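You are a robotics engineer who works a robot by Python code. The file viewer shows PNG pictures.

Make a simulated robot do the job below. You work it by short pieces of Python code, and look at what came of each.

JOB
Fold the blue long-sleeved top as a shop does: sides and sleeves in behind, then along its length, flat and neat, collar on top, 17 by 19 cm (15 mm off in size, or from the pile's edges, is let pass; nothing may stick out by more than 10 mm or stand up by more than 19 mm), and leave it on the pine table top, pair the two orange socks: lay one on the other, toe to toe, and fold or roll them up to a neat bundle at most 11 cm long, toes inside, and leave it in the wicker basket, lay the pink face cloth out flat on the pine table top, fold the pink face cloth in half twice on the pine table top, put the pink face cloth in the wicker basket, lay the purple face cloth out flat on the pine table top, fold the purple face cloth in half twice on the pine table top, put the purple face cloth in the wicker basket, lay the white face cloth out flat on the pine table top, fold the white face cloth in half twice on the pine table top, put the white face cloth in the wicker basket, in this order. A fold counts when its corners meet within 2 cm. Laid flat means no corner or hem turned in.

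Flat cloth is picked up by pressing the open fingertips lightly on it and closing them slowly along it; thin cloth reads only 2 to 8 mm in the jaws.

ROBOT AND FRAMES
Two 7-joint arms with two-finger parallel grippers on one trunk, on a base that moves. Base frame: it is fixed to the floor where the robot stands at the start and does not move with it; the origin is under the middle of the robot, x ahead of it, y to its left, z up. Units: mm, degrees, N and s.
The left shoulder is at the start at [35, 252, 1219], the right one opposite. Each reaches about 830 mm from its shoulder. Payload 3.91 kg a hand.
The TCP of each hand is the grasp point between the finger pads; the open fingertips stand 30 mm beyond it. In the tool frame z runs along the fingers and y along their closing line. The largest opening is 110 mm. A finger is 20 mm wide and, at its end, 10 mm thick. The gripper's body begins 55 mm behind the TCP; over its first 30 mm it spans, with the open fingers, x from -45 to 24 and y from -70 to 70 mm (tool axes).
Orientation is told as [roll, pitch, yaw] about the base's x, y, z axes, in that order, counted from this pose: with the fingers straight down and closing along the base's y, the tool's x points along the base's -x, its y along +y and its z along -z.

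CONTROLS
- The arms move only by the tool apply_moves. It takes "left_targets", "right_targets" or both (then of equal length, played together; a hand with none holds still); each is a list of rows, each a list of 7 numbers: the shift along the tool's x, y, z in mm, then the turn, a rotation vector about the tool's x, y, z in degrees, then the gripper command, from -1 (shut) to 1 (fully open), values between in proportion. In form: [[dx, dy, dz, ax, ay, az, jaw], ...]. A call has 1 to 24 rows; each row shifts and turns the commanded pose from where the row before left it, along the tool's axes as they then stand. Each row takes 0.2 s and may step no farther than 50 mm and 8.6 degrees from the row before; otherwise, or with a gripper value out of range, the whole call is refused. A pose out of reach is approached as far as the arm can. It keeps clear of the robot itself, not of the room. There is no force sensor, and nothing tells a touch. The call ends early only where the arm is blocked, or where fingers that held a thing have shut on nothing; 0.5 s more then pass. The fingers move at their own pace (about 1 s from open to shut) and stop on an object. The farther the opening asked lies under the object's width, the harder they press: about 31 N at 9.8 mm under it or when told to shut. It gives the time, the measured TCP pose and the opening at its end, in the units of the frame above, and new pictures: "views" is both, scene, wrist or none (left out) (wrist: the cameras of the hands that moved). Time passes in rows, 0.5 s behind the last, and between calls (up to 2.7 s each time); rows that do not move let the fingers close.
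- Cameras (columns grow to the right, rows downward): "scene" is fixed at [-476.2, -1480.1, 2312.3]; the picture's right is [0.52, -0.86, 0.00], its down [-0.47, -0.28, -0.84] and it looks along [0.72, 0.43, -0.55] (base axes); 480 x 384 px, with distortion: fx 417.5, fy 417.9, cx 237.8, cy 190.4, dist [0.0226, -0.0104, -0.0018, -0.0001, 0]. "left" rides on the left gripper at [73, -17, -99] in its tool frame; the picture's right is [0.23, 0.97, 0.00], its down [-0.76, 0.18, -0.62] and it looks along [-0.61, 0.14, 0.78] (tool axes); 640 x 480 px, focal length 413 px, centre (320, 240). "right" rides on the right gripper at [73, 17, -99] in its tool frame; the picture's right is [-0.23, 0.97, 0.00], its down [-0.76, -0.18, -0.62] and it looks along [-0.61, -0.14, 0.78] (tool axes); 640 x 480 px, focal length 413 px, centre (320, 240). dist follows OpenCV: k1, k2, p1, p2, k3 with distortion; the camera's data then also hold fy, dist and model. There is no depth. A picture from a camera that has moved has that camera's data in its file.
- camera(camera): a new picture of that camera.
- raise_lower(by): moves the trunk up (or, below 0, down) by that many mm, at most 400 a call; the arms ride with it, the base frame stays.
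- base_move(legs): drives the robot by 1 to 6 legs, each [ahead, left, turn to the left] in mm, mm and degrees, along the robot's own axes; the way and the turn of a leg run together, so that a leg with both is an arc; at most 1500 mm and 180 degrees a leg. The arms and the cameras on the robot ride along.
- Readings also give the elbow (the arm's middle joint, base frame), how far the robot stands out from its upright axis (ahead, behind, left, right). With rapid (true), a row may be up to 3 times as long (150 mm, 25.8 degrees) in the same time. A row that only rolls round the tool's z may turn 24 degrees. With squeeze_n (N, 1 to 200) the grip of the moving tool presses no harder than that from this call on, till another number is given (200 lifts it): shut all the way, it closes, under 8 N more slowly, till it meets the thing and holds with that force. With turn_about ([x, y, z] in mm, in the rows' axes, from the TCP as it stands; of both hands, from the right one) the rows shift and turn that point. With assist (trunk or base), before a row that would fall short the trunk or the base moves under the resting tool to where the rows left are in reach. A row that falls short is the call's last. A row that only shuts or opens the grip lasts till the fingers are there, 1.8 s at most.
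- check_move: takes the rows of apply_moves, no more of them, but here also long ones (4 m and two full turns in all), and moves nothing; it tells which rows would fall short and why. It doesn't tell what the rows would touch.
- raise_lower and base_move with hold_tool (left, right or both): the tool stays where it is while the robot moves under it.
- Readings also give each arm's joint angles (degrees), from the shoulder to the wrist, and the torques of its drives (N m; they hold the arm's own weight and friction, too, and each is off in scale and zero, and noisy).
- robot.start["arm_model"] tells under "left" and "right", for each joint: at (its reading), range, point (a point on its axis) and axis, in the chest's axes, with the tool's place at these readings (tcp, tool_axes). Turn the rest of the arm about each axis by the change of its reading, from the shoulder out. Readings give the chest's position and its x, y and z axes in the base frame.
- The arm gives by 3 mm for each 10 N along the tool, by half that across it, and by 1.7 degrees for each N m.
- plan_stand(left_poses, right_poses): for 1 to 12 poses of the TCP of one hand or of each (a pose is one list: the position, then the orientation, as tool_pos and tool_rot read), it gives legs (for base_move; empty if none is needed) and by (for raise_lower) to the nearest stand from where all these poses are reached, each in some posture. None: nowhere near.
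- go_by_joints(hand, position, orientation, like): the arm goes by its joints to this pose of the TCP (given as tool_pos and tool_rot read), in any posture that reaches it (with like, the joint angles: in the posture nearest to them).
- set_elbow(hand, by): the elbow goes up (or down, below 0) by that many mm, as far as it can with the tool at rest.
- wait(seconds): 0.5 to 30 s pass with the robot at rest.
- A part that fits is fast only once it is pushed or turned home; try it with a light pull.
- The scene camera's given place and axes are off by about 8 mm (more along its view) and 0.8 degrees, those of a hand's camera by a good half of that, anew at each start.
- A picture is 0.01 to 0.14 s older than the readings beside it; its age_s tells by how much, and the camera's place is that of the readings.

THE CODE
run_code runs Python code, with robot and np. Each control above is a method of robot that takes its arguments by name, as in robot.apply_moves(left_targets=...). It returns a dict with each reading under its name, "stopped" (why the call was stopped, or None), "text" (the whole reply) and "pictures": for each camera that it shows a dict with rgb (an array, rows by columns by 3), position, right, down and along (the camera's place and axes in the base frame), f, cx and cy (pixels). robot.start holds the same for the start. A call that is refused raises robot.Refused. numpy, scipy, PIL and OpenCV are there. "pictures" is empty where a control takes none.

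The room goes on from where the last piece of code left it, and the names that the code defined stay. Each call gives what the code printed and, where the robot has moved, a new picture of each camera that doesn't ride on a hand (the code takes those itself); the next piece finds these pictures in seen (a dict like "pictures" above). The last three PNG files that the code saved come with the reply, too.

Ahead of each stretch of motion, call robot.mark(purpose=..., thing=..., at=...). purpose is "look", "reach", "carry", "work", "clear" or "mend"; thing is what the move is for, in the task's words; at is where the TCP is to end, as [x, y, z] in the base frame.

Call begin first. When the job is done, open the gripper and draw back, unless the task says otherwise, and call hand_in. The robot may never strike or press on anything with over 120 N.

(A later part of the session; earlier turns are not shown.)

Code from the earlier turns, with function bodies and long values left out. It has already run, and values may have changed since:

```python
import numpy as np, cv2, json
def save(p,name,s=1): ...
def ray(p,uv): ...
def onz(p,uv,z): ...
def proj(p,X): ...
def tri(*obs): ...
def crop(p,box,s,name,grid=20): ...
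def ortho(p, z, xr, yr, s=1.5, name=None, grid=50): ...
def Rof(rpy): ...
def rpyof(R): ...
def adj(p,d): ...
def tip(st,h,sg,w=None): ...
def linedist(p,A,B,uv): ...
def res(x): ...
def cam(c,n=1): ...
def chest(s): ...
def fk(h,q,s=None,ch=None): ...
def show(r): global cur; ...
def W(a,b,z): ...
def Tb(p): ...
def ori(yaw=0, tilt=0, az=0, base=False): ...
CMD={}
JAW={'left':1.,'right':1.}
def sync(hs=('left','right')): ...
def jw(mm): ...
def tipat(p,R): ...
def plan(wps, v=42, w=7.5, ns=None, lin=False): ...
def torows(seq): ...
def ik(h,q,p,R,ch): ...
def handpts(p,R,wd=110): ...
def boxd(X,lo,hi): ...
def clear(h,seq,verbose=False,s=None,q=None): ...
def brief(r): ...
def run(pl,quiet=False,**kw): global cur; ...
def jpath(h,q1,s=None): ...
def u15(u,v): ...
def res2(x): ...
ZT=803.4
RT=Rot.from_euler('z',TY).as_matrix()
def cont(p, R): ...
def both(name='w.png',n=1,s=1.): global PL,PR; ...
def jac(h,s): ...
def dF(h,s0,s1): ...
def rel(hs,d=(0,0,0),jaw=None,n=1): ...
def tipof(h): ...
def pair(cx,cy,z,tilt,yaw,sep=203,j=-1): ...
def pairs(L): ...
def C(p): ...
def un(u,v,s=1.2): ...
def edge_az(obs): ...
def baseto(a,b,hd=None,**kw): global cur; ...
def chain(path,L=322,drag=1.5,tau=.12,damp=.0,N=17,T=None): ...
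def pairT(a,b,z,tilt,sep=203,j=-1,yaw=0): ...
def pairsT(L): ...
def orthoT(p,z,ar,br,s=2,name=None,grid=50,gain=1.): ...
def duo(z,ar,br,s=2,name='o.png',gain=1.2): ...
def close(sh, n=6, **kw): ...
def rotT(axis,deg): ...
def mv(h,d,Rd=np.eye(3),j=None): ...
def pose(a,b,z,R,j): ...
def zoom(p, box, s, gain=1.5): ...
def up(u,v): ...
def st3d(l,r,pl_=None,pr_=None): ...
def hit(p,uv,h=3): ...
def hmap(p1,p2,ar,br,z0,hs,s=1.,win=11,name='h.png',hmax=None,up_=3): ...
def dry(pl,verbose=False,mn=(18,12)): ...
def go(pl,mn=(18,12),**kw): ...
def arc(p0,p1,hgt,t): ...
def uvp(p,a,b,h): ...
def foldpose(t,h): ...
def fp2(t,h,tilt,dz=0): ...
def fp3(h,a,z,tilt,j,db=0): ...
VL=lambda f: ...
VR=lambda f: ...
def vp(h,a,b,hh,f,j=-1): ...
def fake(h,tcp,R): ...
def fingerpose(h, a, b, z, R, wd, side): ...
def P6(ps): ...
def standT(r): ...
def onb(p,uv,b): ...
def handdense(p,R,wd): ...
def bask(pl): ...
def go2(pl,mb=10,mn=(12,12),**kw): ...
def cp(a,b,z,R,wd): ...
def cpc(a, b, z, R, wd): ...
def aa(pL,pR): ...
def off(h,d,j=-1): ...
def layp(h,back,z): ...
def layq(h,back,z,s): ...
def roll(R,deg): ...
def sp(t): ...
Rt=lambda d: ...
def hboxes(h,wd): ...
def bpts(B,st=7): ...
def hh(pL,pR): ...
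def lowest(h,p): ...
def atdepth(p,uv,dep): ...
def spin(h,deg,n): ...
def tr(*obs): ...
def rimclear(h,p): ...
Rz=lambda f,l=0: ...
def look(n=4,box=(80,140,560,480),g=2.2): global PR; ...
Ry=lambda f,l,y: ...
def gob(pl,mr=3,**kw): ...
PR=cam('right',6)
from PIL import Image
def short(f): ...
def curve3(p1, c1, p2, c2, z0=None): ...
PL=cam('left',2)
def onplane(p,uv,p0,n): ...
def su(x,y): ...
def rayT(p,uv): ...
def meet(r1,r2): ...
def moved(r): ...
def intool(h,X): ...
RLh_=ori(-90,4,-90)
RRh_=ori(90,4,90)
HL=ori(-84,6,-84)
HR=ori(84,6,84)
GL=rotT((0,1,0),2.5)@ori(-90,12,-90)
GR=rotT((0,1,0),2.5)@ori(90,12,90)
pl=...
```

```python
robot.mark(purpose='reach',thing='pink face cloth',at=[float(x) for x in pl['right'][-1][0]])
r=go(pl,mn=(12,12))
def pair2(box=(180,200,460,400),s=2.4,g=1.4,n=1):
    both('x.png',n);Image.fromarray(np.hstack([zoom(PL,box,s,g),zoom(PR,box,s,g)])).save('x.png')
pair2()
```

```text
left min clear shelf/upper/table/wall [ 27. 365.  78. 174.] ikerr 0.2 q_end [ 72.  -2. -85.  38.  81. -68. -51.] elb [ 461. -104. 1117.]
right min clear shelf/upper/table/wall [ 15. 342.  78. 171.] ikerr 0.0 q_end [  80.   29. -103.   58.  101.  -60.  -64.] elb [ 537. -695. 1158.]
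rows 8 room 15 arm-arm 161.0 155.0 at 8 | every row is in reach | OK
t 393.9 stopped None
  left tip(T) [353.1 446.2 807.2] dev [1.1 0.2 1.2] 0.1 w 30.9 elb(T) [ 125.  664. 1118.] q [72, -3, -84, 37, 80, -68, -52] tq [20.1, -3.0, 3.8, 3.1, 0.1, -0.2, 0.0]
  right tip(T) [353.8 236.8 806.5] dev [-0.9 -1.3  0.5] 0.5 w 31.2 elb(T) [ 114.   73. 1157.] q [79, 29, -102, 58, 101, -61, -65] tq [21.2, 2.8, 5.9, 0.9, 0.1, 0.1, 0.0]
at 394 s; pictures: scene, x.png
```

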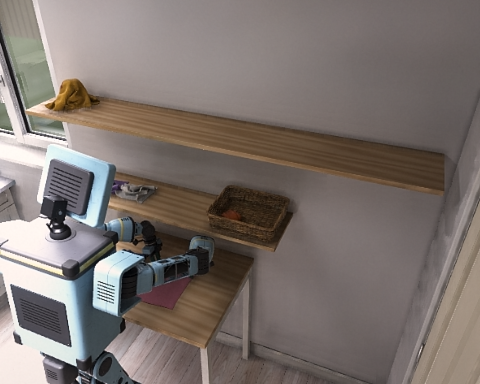

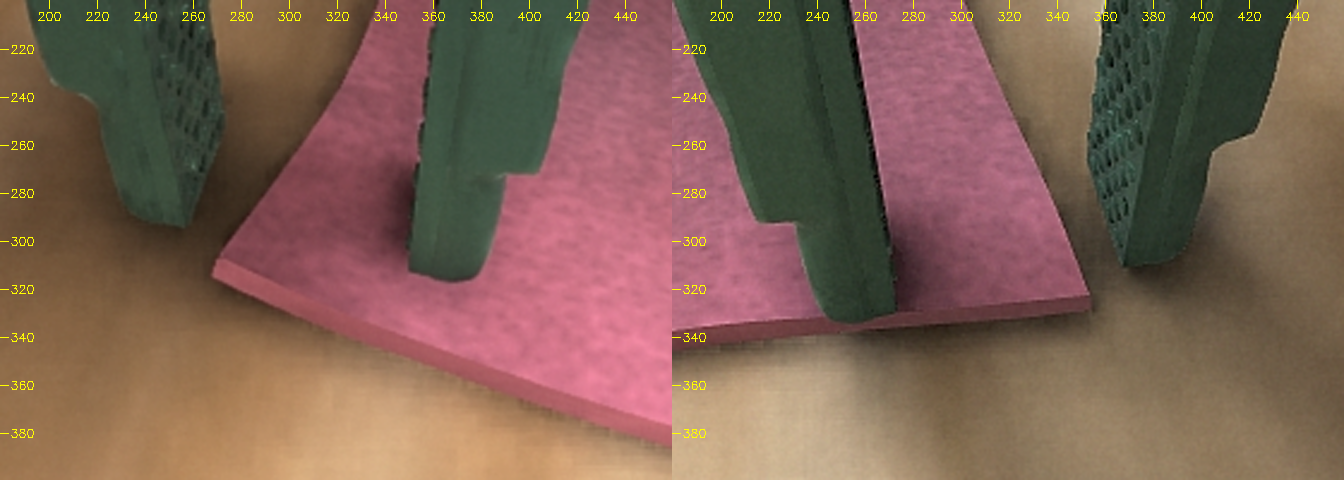

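```python
r=close({'left':(-13,0,-0.5),'right':(-13,1,-1)},n=7)
pair2()
```

```text
t 395.8 stopped None
  left tip(T) [340.7 444.9 808.3] dev [ 1.8 -0.9  2.8] 0.4 w 2.7 elb(T) [ 125.  683. 1113.] q [71, 0, -84, 44, 79, -68, -48] tq [18.6, -2.1, 3.6, 3.1, -0.0, -0.3, 0.1]
  right tip(T) [341.8 238.  806.7] dev [-0.1 -1.1  1.7] 0.5 w 2.7 elb(T) [ 109.   61. 1159.] q [80, 31, -102, 63, 99, -60, -62] tq [18.5, 3.3, 5.1, 0.6, -0.1, -0.4, -0.0]
at 396 s; pictures: scene, x.png
```

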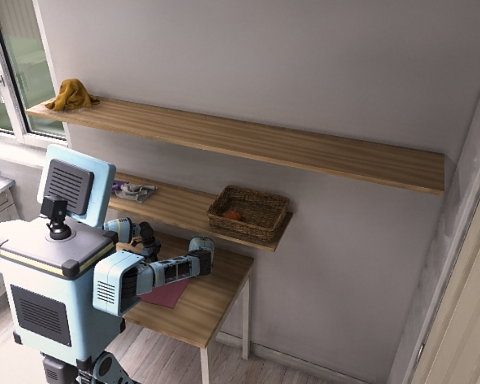

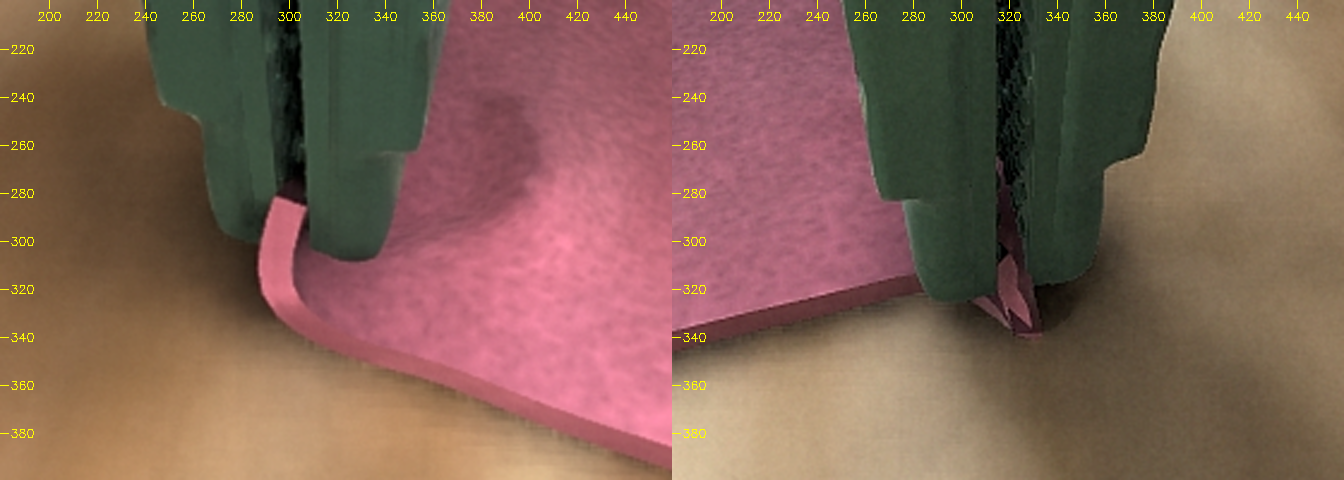

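```python
BL=ori(-90,10,-90);BR=ori(90,10,90)
path=[(330,26,8),(290,64,18),(240,84,22),(185,74,24)]
pl=plan({'left':[pose(a,446+i*1.0,ZT+h,Rt(t)@BL,-1) for i,(a,h,t) in enumerate(path)],
         'right':[pose(a,238+i*0.7,ZT+h,Rt(t)@BR,-1) for i,(a,h,t) in enumerate(path)]},v=24,w=6)
robot.mark(purpose='work',thing='pink face cloth',at=[float(x) for x in pl['right'][-1][0]])
r=go(pl,mn=(12,12))
both('x.png',1);duo(ZT+4,(50,310),(160,540),1.7)
```

```text
left min clear shelf/upper/table/wall [ 34. 389.  77. 187.] ikerr 0.2 q_end [ 72.  19. -99. 115.  35. -79.  10.] elb [ 432.   19. 1114.]
right min clear shelf/upper/table/wall [ 22. 352.  77. 184.] ikerr 0.1 q_end [  83.   60. -112.  130.   35.  -56.   -3.] elb [ 449. -847. 1198.]
rows 9 room 26 arm-arm 154.0 149.0 at 2 | every row is in reach | OK
t 398.0 stopped None
  left tip(T) [186.1 448.6 879. ] dev [ 1.  -0.3  1.5] 0.3 w 2.4 elb(T) [ 119.  792. 1119.] q [73, 19, -99, 115, 36, -79, 11] tq [15.7, -1.2, 7.0, 3.6, -0.4, -0.3, 0.0]
  right tip(T) [184.5 238.1 878.5] dev [-0.4 -2.1  1.1] 0.4 w 2.7 elb(T) [   5.  -68. 1200.] q [83, 61, -112, 130, 36, -55, -4] tq [13.1, 3.6, 6.4, 2.6, -0.5, -0.1, -0.1]
at 398 s; pictures: scene, x.png, o.png
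```

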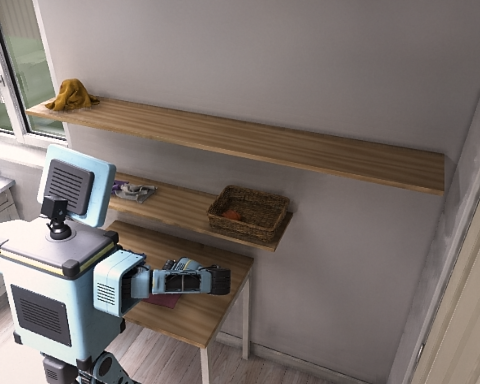

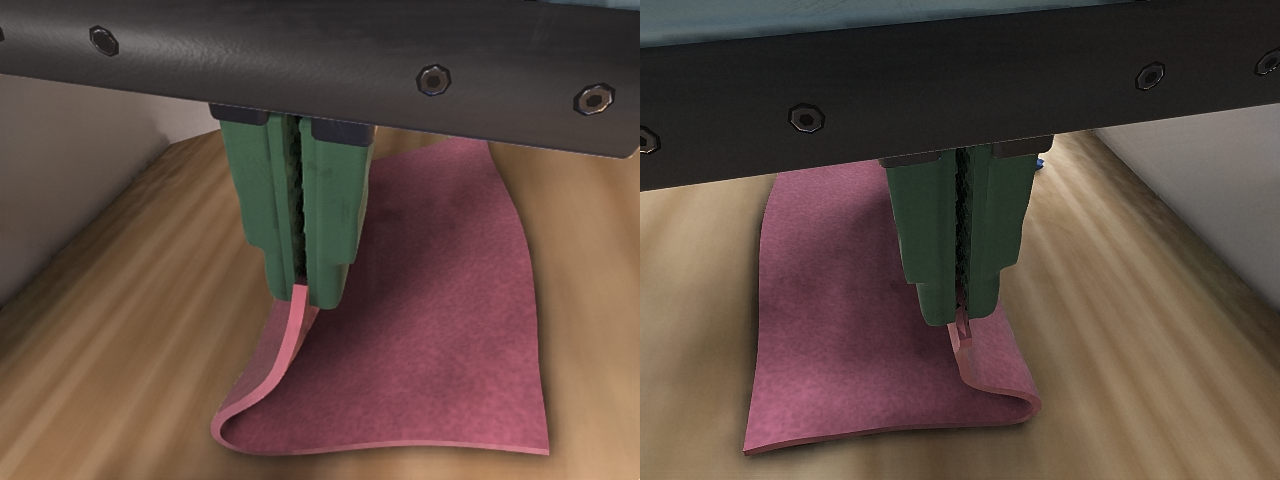

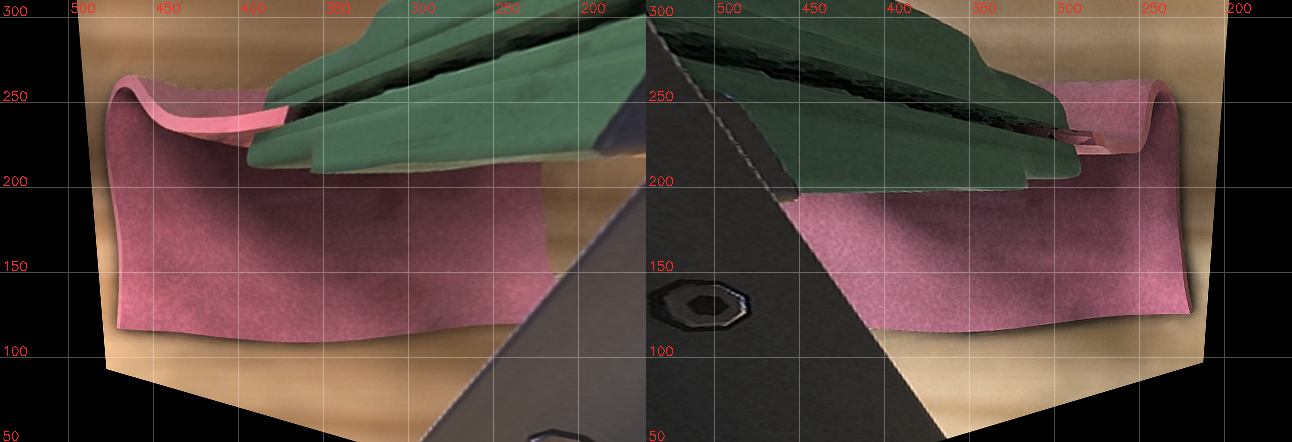

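```python
pl=plan({'left':[pose(152,451,ZT+42,Rt(26)@BL,-1),pose(131,452,ZT+15,Rt(28)@BL,-1)],
         'right':[pose(160,241,ZT+42,Rt(26)@BR,-1),pose(143,241,ZT+17,Rt(28)@BR,-1)]},v=18,w=6)
r=go(pl,mn=(12,12))
pair2((140,200,500,440),1.85)
```

```text
left min clear shelf/upper/table/wall [135. 406.  52. 386.] ikerr 0.0 q_end [  65.   17. -108.  116.   19.  -81.   19.] elb [ 412.    7. 1073.]
right min clear shelf/upper/table/wall [154. 394.  54. 386.] ikerr 0.1 q_end [  70.   59. -115.  130.   12.  -56.    8.] elb [ 433. -848. 1158.]
rows 5 room 52 arm-arm 150.0 150.0 at 0 | every row is in reach | OK
t 399.7 stopped None
  left tip(T) [131.8 450.8 819.4] dev [ 0.8 -1.   0.9] 0.4 w 2.4 elb(T) [  93.  787. 1071.] q [64, 18, -107, 116, 19, -81, 18] tq [14.3, -1.6, 5.7, 4.8, -0.3, -0.6, 0.1]
  right tip(T) [141.4 239.6 820.7] dev [-1.4 -1.5  0.4] 0.5 w 2.7 elb(T) [ -12.  -67. 1158.] q [70, 60, -114, 130, 13, -55, 6] tq [11.7, 5.1, 5.3, 3.7, -0.4, -0.5, -0.0]
at 400 s; pictures: scene, x.png
```

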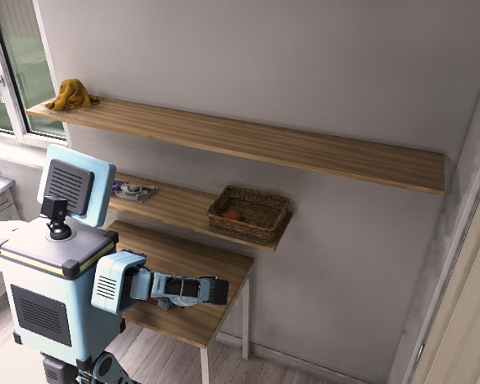

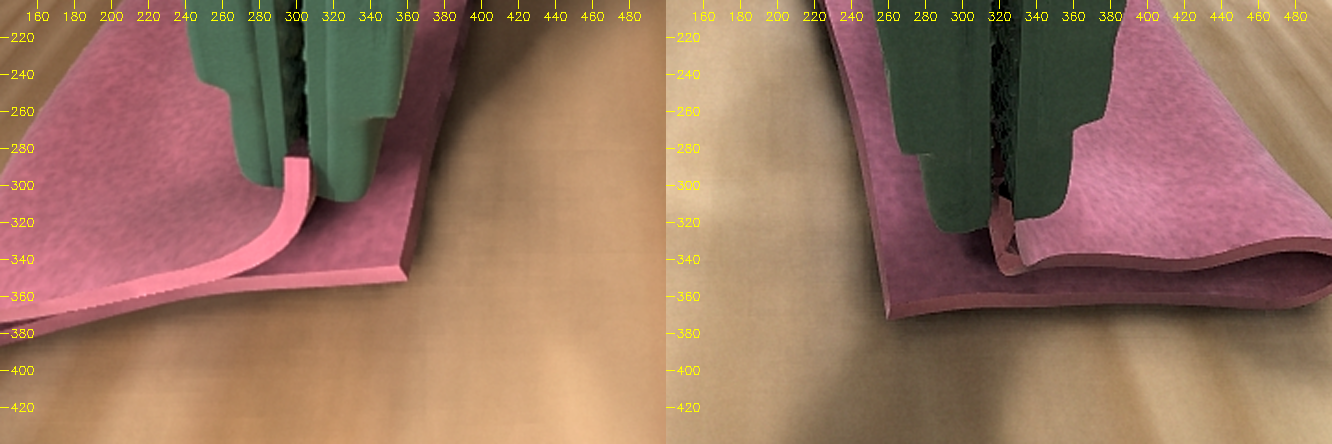

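```python
R2=ori(0,8,0)
pl=plan({'left':[mv('left',(-5,0,0),j=jw(14)),mv('left',(-15,2,12),j=jw(28)),pose(125,500,ZT+85,Rt(16)@ori(-84,14,-84),jw(55)),pose(150,600,ZT+130,ori(-75,16,-75),jw(90))],
         'right':[mv('right',(-6,0,0),j=jw(16)),mv('right',(-18,-1,12),j=jw(32)),pose(135,240,ZT+65,Rt(20)@ori(62,8,62),jw(36)),pose(165,250,ZT+105,R2,jw(40))]},ns=[2,2,4,8])
robot.mark(purpose='clear',thing='pink face cloth',at=[float(x) for x in pl['right'][-1][0]])
print(max(np.linalg.norm(x[3:6]) for x in np.array(torows(pl['right']))))
r=go(pl,mn=(12,12))
both('x.png',2);duo(ZT+8,(60,300),(180,520),1.9)
```

```text
8.104888636395128
left min clear shelf/upper/table/wall [106. 383.  52. 380.] ikerr 0.1 q_end [ 76.  51. -89. 129.  69. -71.   3.] elb [ 336.  165. 1174.]
right min clear shelf/upper/table/wall [129. 399.  54. 405.] ikerr 0.1 q_end [ 72.  53. -87. 127.  59. -83.  76.] elb [ 468. -817. 1162.]
rows 16 room 52 arm-arm 152.0 151.0 at 5 | every row is in reach | OK
t 403.8 stopped None
  left tip(T) [150.9 599.5 933.4] dev [ 0.8 -0.6  0.1] 0.3 w 90.3 elb(T) [  45.  951. 1176.] q [77, 51, -89, 128, 69, -70, 4] tq [14.9, 0.8, 6.8, 3.7, -0.1, 0.2, 0.1]
  right tip(T) [164.6 247.4 909.4] dev [-0.2 -2.7  1. ] 0.4 w 40.5 elb(T) [  30.  -41. 1169.] q [74, 53, -89, 128, 60, -82, 76] tq [14.5, 3.8, 7.3, 3.4, -0.2, 0.1, -0.1]
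at 404 s; pictures: scene, x.png, o.png
```

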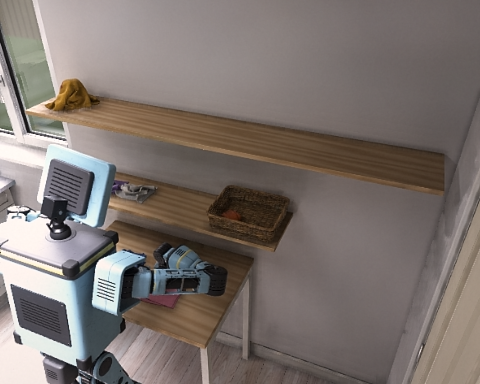

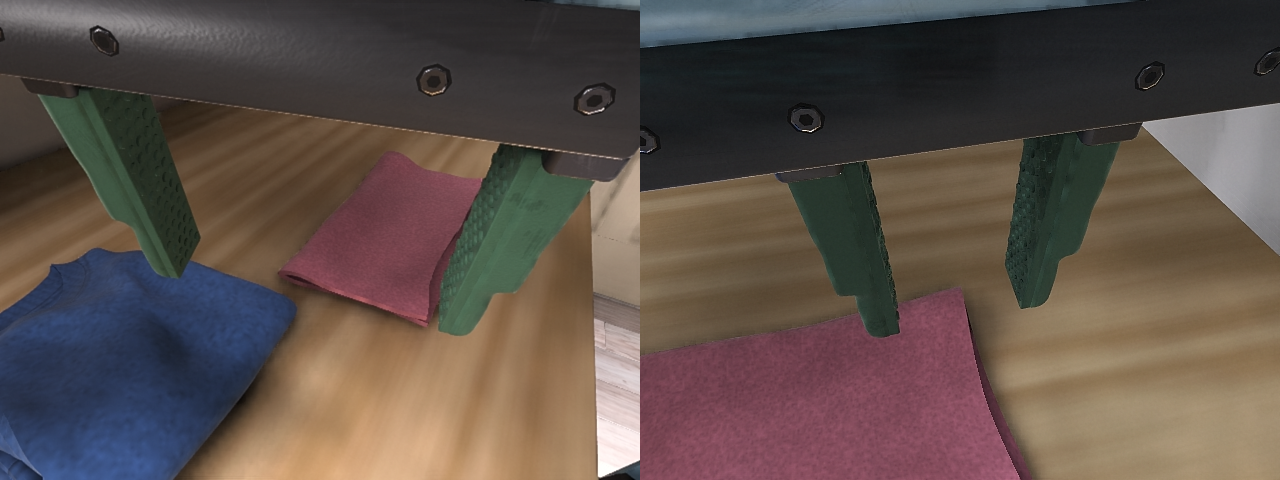

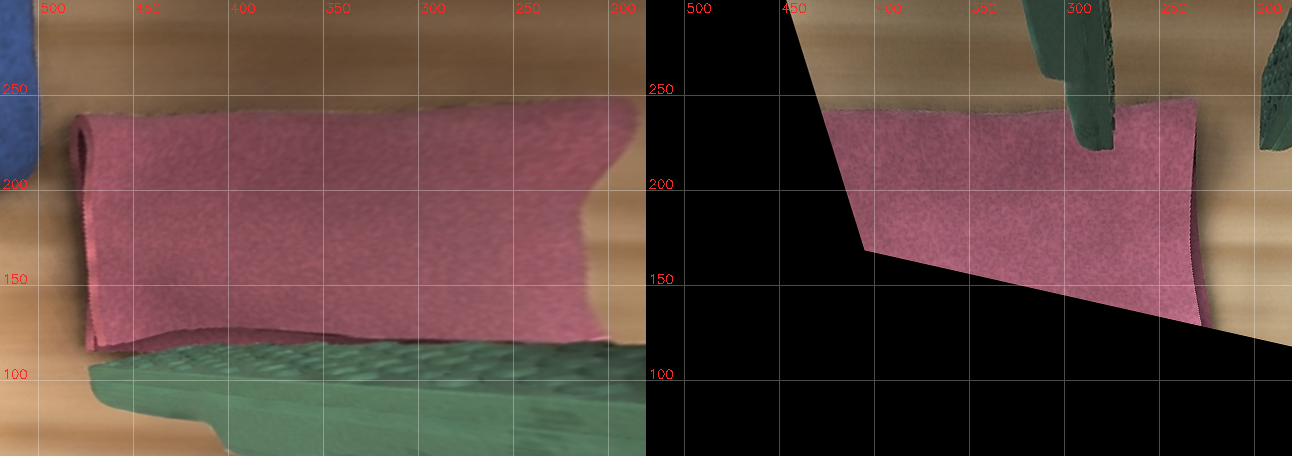

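```python
G2=roll(ori(0,2,0),-6.5)
pl=plan({'right':[cpc(172,243,ZT+35,G2,42),cpc(174,243,ZT-0.8,G2,42)]},v=[34,16])
robot.mark(purpose='reach',thing='pink face cloth',at=[float(x) for x in pl['right'][-1][0]])
r=go(pl,mn=(12,12))
both('x.png',1)
```

```text
right min clear shelf/upper/table/wall [115. 397.  78. 385.] ikerr 0.2 q_end [ 65.  51. -92. 111.  61. -66.  64.] elb [ 458. -812. 1132.]
rows 5 room 78 arm-arm 246.0 258.0 at 0 | every row is in reach | OK
t 405.1 stopped None
  left tip(T) [150.9 599.3 933.5] dev [ 0.7 -0.8  0.2] 0.3 w 90.3 elb(T) [  45.  951. 1176.] q [77, 51, -89, 128, 69, -70, 4] tq [14.4, 1.4, 6.9, 3.4, -0.0, 0.3, 0.1]
  right tip(T) [173.5 241.1 806.6] dev [-0.4 -1.9  0.4] 0.2 w 40.5 elb(T) [  17.  -33. 1129.] q [64, 51, -91, 111, 61, -66, 64] tq [14.2, 4.6, 6.7, 3.9, -0.1, 0.2, -0.0]
at 405 s; pictures: scene, x.png
```

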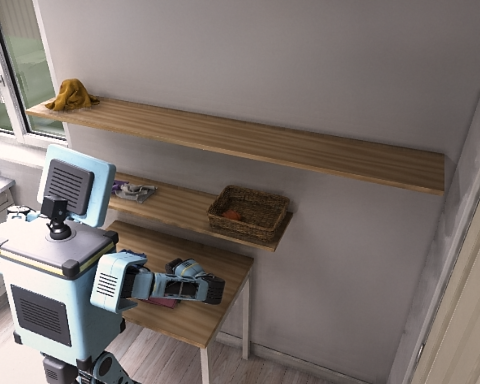

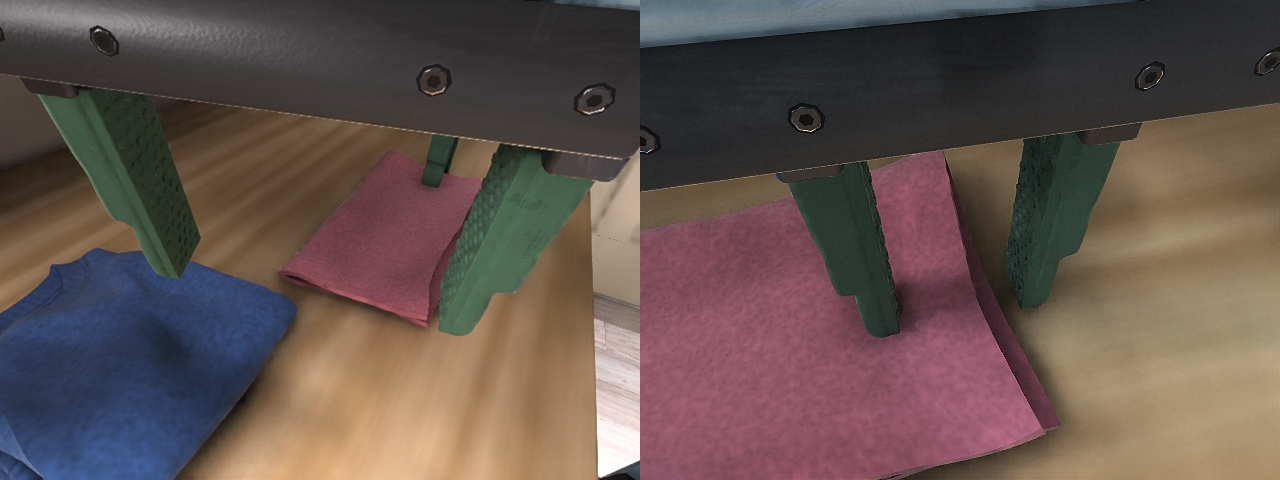

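```python
G2b=roll(ori(0,2,0),-12)
pl=plan({'right':[(cpc(174,259,ZT-0.5,G2b,8)[0],G2b,-1)]*2},ns=[7,1],lin=True)
r=run(pl)
both('x.png',1)
```

```text
t 406.7 stopped None
  left tip(T) [150.5 599.3 933. ] dev [ 0.4 -0.8 -0.3] 0.3 w 90.3 elb(T) [  45.  951. 1175.] q [77, 51, -89, 129, 69, -70, 4] tq [15.1, 1.9, 7.2, 3.7, -0.0, 0.1, 0.1]
  right tip(T) [173.6 255.8 807.4] dev [-0.4 -3.2  1.6] 0.1 w 4.2 elb(T) [  14.  -37. 1130.] q [64, 52, -91, 111, 64, -61, 62] tq [13.6, 4.3, 5.9, 3.5, 0.1, 0.4, 0.1]
at 407 s; pictures: scene, x.png
```

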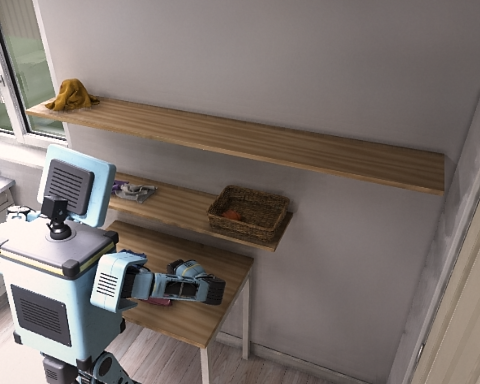

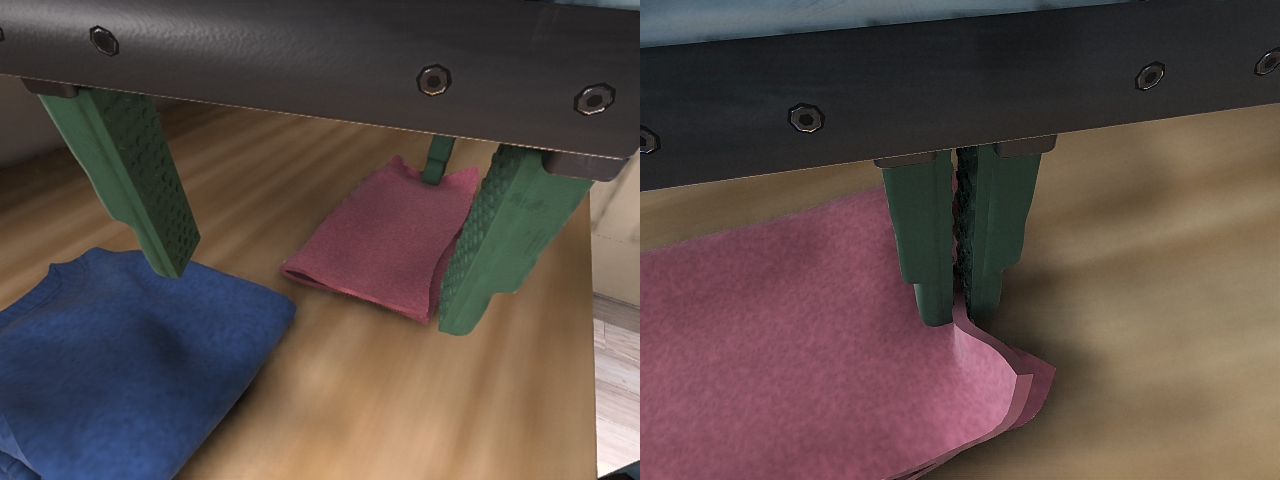

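```python
path=[(268,30,-10),(303,64,-2),(350,80,6),(402,66,14)]
pl=plan({'right':[pose(174-i*.5,b,ZT+h,roll(ori(0,4,0),t),-1) for i,(b,h,t) in enumerate(path)],
         'left':[pose(150,600+20*i,ZT+130+2*i,ori(-75,16+1.5*i,-75),jw(90)) for i in (1,2,3,4)]},v=24,w=6)
robot.mark(purpose='work',thing='pink face cloth',at=[float(x) for x in pl['right'][-1][0]])
r=go(pl,mn=(12,12))
both('x.png',1)
```

```text
left min clear shelf/upper/table/wall [106. 382. 205. 380.] ikerr 0.3 q_end [ 75.  69. -88. 130.  77. -60. -15.] elb [ 247.  213. 1203.]
right min clear shelf/upper/table/wall [108. 394.  70. 385.] ikerr 0.0 q_end [ 74.  15. -95. 102.  61. -98.  90.] elb [ 537. -615. 1124.]
rows 9 room 92 arm-arm 273.0 161.0 at 9 | every row is in reach | OK
t 409.0 stopped None
  left tip(T) [151.  679.6 941.6] dev [ 1.  -0.4  0.2] 0.1 w 90.3 elb(T) [ -38. 1013. 1202.] q [74, 69, -87, 130, 77, -60, -15] tq [11.8, 3.0, 6.6, 3.2, 0.0, 0.3, 0.1]
  right tip(T) [171.4 399.3 870.3] dev [-1.1 -2.8  0.9] 0.2 w 3.9 elb(T) [ 125.  147. 1122.] q [73, 16, -94, 103, 61, -99, 89] tq [17.1, -0.7, 8.0, 3.5, -0.2, -0.2, -0.0]
at 409 s; pictures: scene, x.png
```

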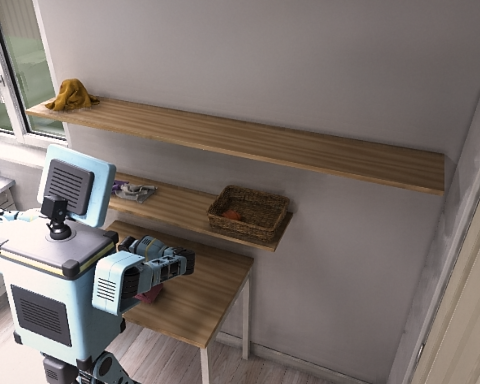

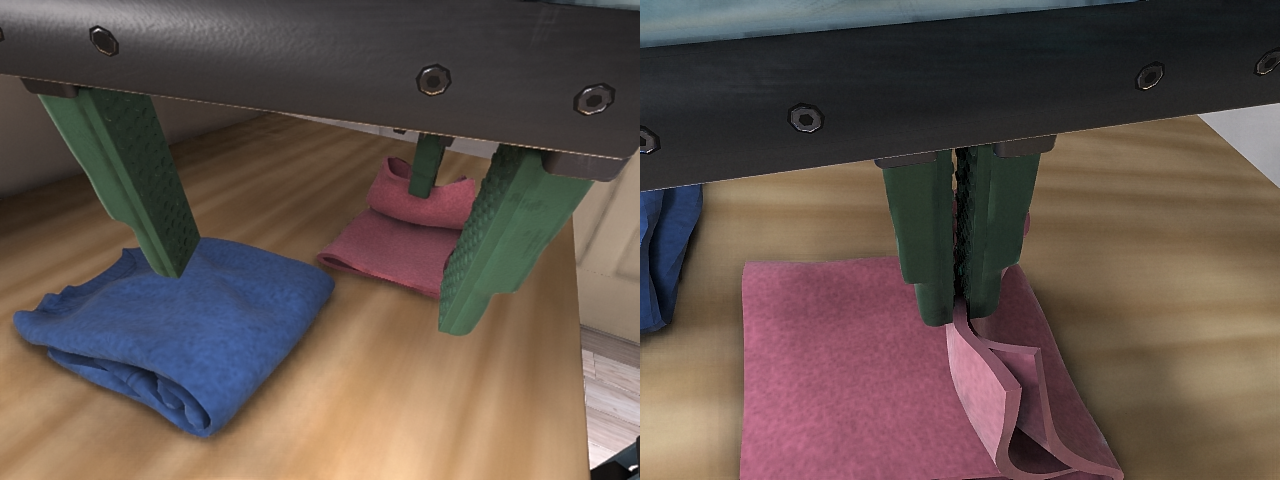

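```python
print(hit(PR,[(105,263),(103,350),(101,470)],9), hit(PL,[(318,260)],9))
pl=plan({'right':[pose(172,428,ZT+48,roll(ori(0,4,0),24),-1),pose(172,444,ZT+26,roll(ori(0,4,0),33),-1)],
         'left':[pose(150,700,ZT+140,ori(-75,23,-75),jw(90)),pose(150,715,ZT+142,ori(-75,24,-75),jw(90))]},v=16,w=5)
print(hh(pl['left'][-1],pl['right'][-1]),lowest('right',pl['right'][-1]))
r=go(pl,mn=(12,12))
both('x.png',1)
```

```text
[[240.9 480. ]
 [191.8 475.8]
 [144.  471.5]] [[237.1 478.8]]
73 [146. 549. 861.]
left min clear shelf/upper/table/wall [107. 386. 208. 383.] ikerr 0.2 q_end [ 74.  76. -86. 128.  83. -56. -25.] elb [ 212.  223. 1215.]
right min clear shelf/upper/table/wall [113. 400.  57. 388.] ikerr 0.0 q_end [  72.   -6. -104.   75.   62. -107.   88.] elb [ 509. -495. 1110.]
rows 5 room 57 arm-arm 161.0 96.0 at 5 | every row is in reach | OK
t 410.6 stopped None
  left tip(T) [150.5 714.7 945.4] dev [ 0.5 -0.2 -0. ] 0.2 w 90.3 elb(T) [ -72. 1028. 1215.] q [74, 76, -86, 128, 83, -56, -25] tq [10.8, 3.5, 6.8, 2.8, 0.1, 0.4, 0.1]
  right tip(T) [170.4 441.3 831. ] dev [-1.7 -2.9  1.7] 0.5 w 3.6 elb(T) [ 126.  274. 1128.] q [76, -6, -109, 76, 68, -103, 90] tq [17.6, -2.1, 7.1, 1.9, -0.1, -0.5, 0.0]
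at 411 s; pictures: scene, x.png
```

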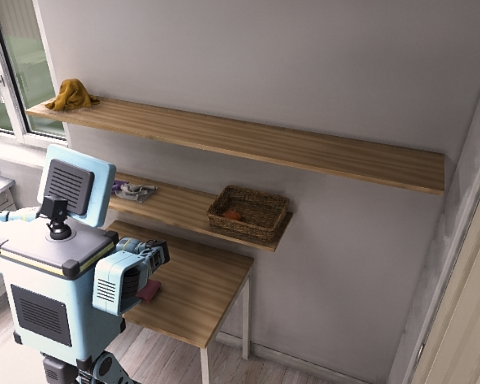

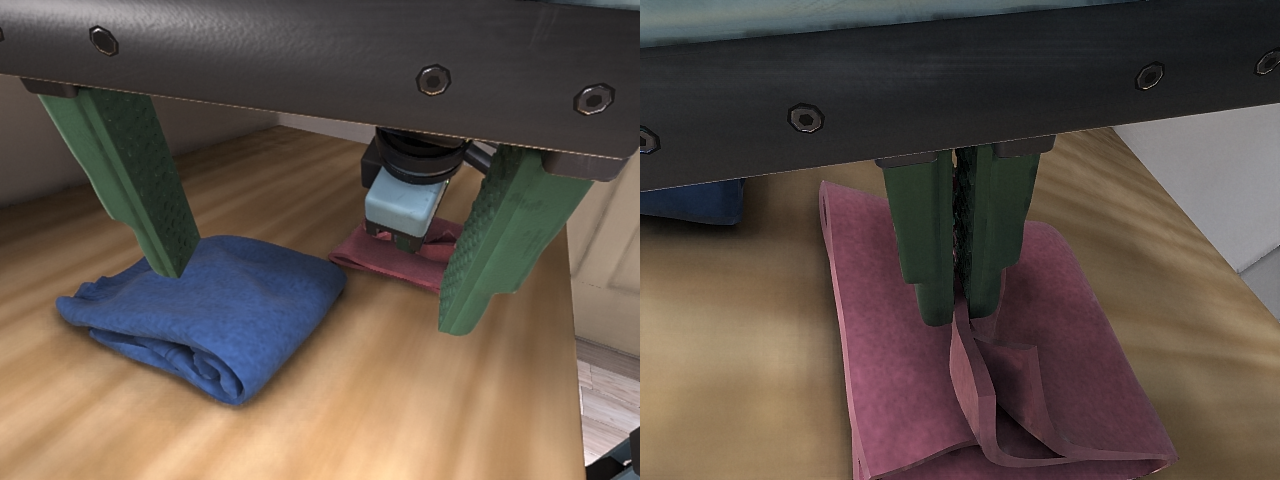

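```python
pl=plan({'right':[mv('right',(0,7,-3)),mv('right',(0,13,-1),j=jw(16)),mv('right',(0,24,14),j=jw(32)),pose(150,458,ZT+85,roll(ori(0,6,0),14),jw(54))]},ns=[2,2,2,4])
print([hh((CMD['left'][0],CMD['left'][1],JAW['left']),p) for p in pl['right']],[lowest('right',p)[2]-ZT for p in pl['right']])
robot.mark(purpose='clear',thing='pink face cloth',at=[float(x) for x in pl['right'][-1][0]])
r=go(pl,mn=(12,12))
both('x.png',2);duo(ZT+16,(60,300),(300,540),2.6)
```

```text
[73, 71, 68, 65, 62, 54, 47, 61, 84, 110, 131] [np.float64(57.60000000000002), np.float64(55.60000000000002), np.float64(54.60000000000002), np.float64(54.60000000000002), np.float64(56.60000000000002), np.float64(61.60000000000002), np.float64(71.60000000000002), np.float64(88.60000000000002), np.float64(106.60000000000002), np.float64(126.60000000000002), np.float64(147.60000000000002)]
right min clear shelf/upper/table/wall [112. 369.  54. 388.] ikerr 0.1 q_end [ 79.   5. -99. 101.  66. -98.  98.] elb [ 542. -558. 1148.]
rows 10 room 54 arm-arm 96.0 70.0 at 6 | every row is in reach | OK
t 413.2 stopped None
  left tip(T) [150.6 714.7 945.3] dev [ 0.6 -0.2 -0.1] 0.2 w 90.3 elb(T) [ -72. 1028. 1215.] q [74, 76, -86, 128, 83, -56, -25] tq [11.5, 3.6, 7.0, 3.1, 0.1, 0.3, 0.1]
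  right tip(T) [149.  455.  890.1] dev [-1.  -3.2  1.8] 0.5 w 54.3 elb(T) [ 142.  203. 1152.] q [80, 6, -100, 102, 66, -97, 99] tq [16.6, -2.1, 7.2, 2.2, 0.0, -0.3, 0.0]
at 413 s; pictures: scene, x.png, o.png
```

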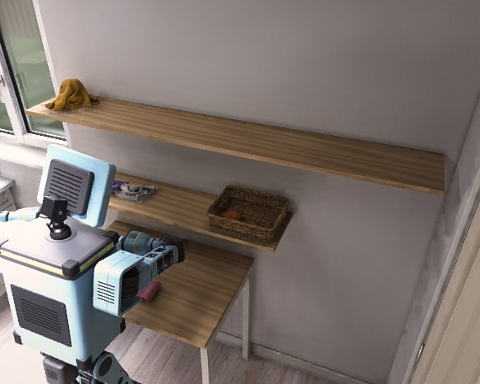

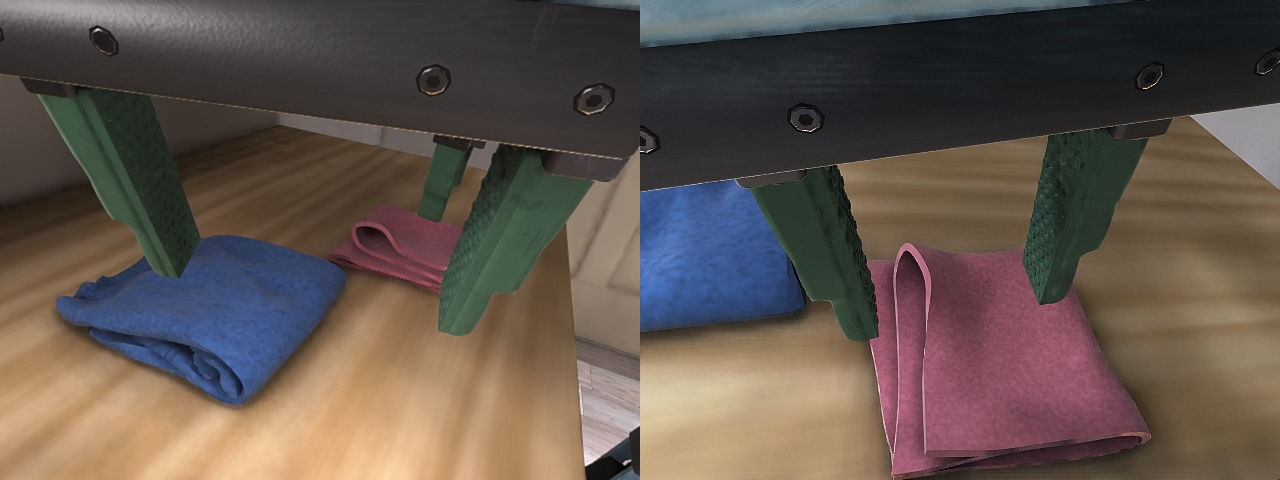

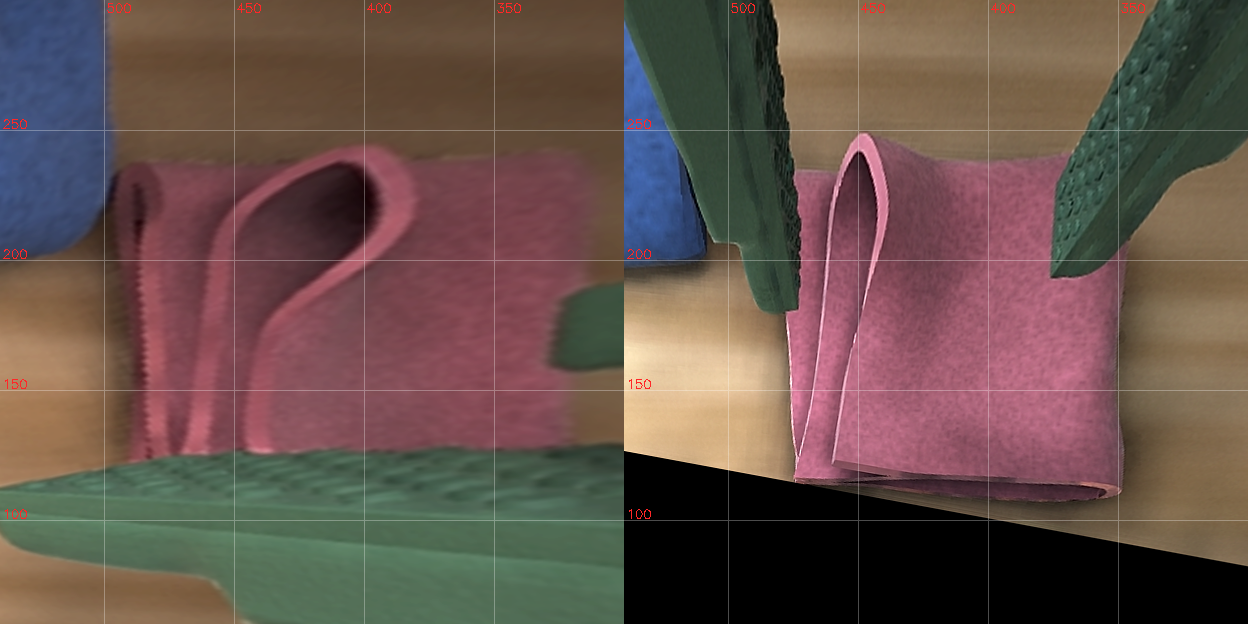

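```python
both('x.png',6)
Image.fromarray(np.hstack([zoom(PL,(315,190,455,310),5,1.4)])).save('z1.png')
Image.fromarray(zoom(PR,(210,225,530,480),3.6,1.4)).save('z2.png')
_=curve3(PR,[(267,245),(287,278),(286,330),(284,390),(284,452)],PL,[(353,230),(358,224),(370,224),(383,232),(395,250),(410,259),(441,270)],z0=ZT)
print('inner')
_=curve3(PR,[(255,270),(256,330),(257,390),(255,450)],PL,[(353,230),(356,243),(368,252),(400,263),(440,276)],z0=ZT)
```

```text
(267, 245) -> [355. 228.] [224. 455.  39.] 0.0
(287, 278) -> [381. 231.] [198. 448.  41.] 0.0
(286, 330) -> [396. 251.] [177. 450.  24.] 0.1
(284, 390) -> [424. 264.] [147. 457.  23.] 0.1
(284, 452) -> [441. 270.] [125. 461.  23.] 4.1
inner
(255, 270) -> [356. 243.] [218. 461.  25.] 0.0
(256, 330) -> [388. 259.] [181. 465.  20.] 0.0
(257, 390) -> [418. 269.] [149. 469.  22.] 0.0
(255, 450) -> [440. 276.] [125. 473.  23.] 2.0
at 413 s; pictures: x.png, z1.png, z2.png
```

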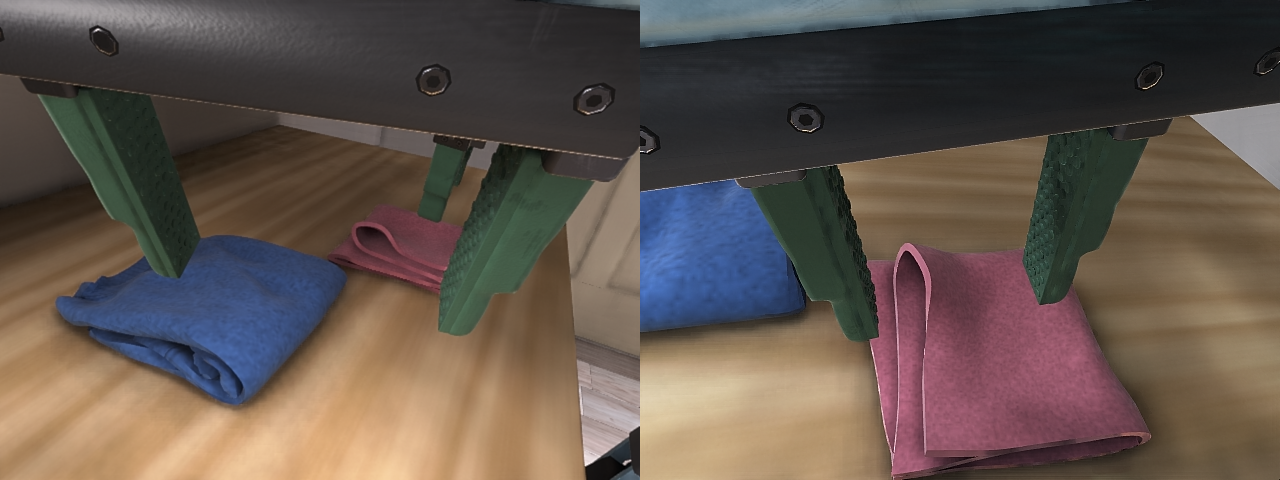

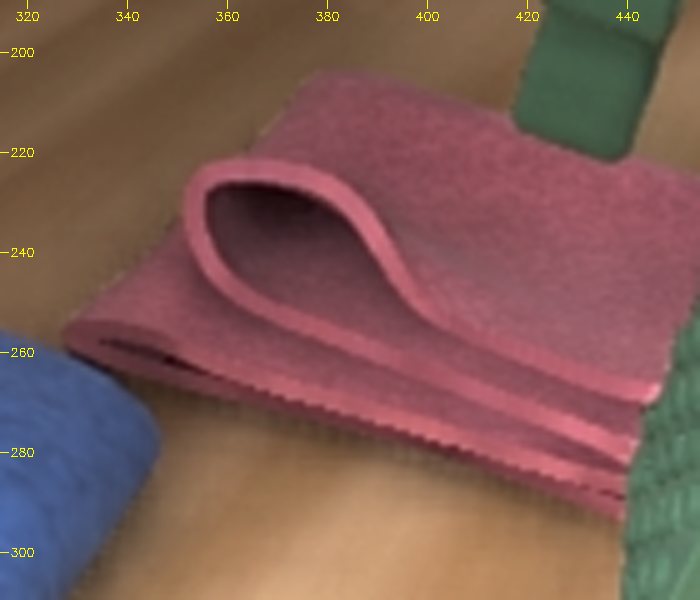

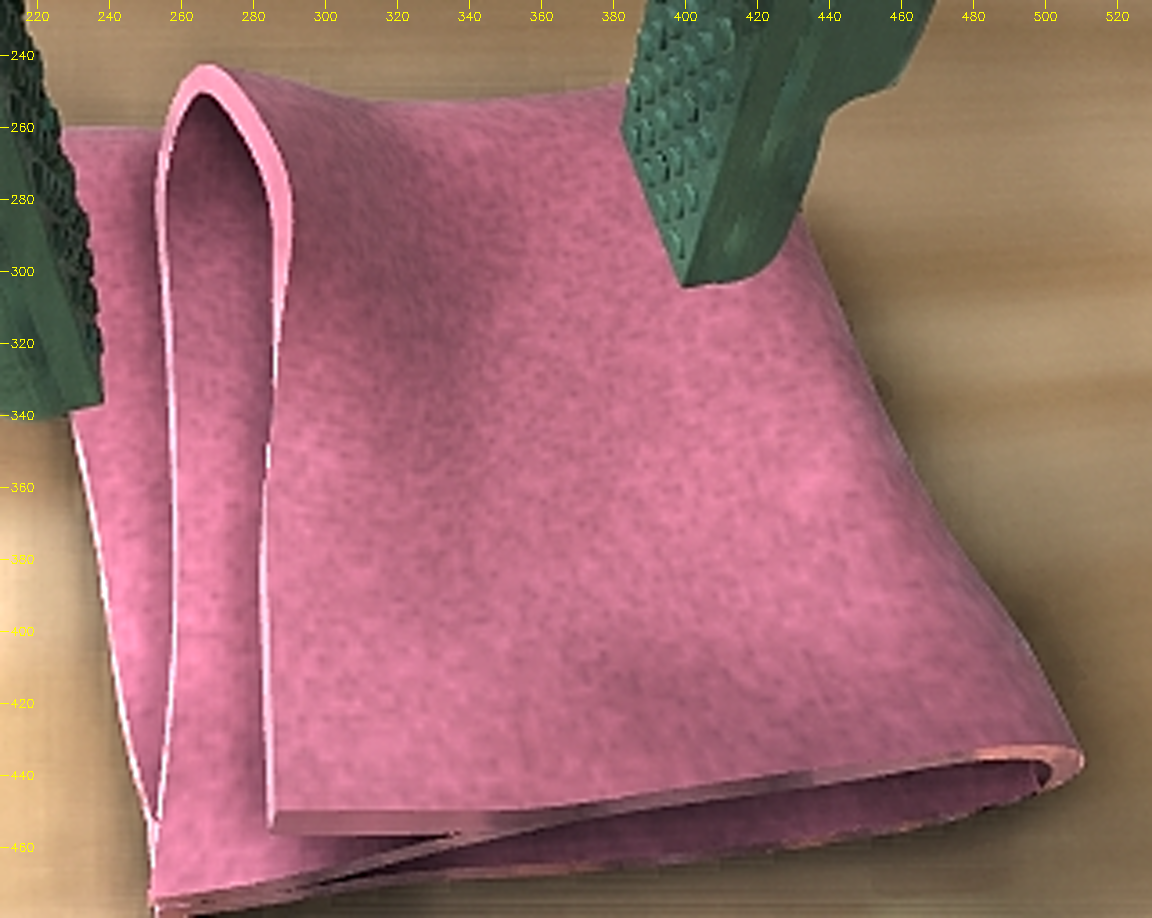

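```python
G3=roll(ori(0,2,0),25)
def gapat(a,b,h,R,wd,side):
    # inner tip edge of one finger (side=+1: tool +y) at (a,b,h above the table)
    return (tipat(W(a,b,ZT+h)-side*wd/2*R[:,1],R),R,jw(wd))
pl=plan({'right':[gapat(212,478,45,G3,42,1),gapat(218,470,17.5,G3,40,1)]},v=[30,16])
print([hh((CMD['left'][0],CMD['left'][1],JAW['left']),p) for p in pl['right']],lowest('right',pl['right'][-1])-[0,0,ZT])
robot.mark(purpose='mend',thing='pink face cloth',at=[float(x) for x in pl['right'][-1][0]])
r=go(pl,mn=(12,12))
both('x.png',1)
```

```text
[131, 124, 111, 98, 99, 103] [192.  551.   72.6]
right min clear shelf/upper/table/wall [ 82. 365.  73. 340.] ikerr 0.3 q_end [  77.   -5. -105.   69.   68.  -96.   81.] elb [ 523. -501. 1133.]
rows 5 room 73 arm-arm 134.0 114.0 at 3 | every row is in reach | OK
t 414.7 stopped None
  left tip(T) [150.7 714.5 945.6] dev [ 0.7 -0.4  0.2] 0.2 w 90.3 elb(T) [ -72. 1028. 1215.] q [74, 76, -86, 128, 83, -56, -25] tq [10.9, 4.2, 6.8, 2.9, 0.1, 0.3, 0.1]
  right tip(T) [216.4 449.6 829.8] dev [-1.3 -2.2  0.5] 0.5 w 41.7 elb(T) [ 130.  263. 1131.] q [76, -4, -104, 70, 67, -97, 80] tq [18.7, -1.5, 6.9, 2.0, -0.2, -0.4, 0.1]
at 415 s; pictures: scene, x.png
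```

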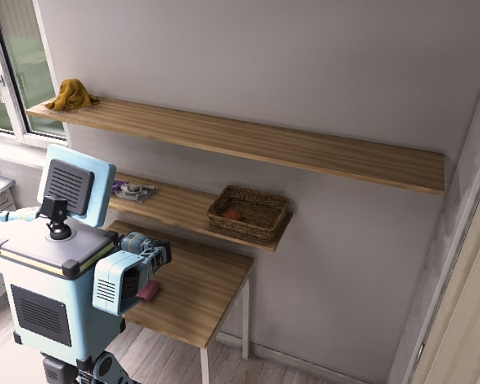

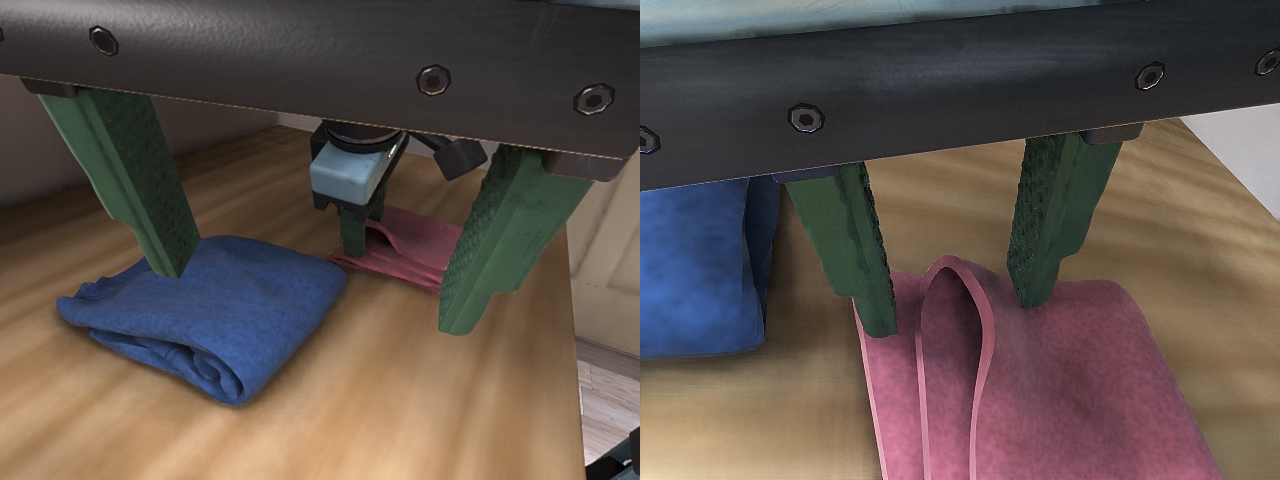

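```python
G3b=roll(ori(0,2,0),20)
p=gapat(218,446,17.5,G3b,6,1)
pl=plan({'right':[(p[0],G3b,-1)]*2},ns=[6,1],lin=True)
r=run(pl)
both('x.png',1)
```

```text
t 416.2 stopped None
  left tip(T) [150.7 714.4 945.5] dev [ 0.7 -0.5  0.1] 0.2 w 90.3 elb(T) [ -72. 1028. 1215.] q [74, 76, -86, 128, 83, -56, -25] tq [11.0, 4.0, 6.8, 2.9, 0.1, 0.3, 0.1]
  right tip(T) [216.9 440.2 822.6] dev [-1.1 -3.1  0.7] 0.3 w 3.9 elb(T) [ 134.  234. 1132.] q [76, 1, -104, 76, 67, -92, 82] tq [18.2, -1.5, 6.6, 2.4, -0.1, -0.4, -0.0]
at 416 s; pictures: scene, x.png
```

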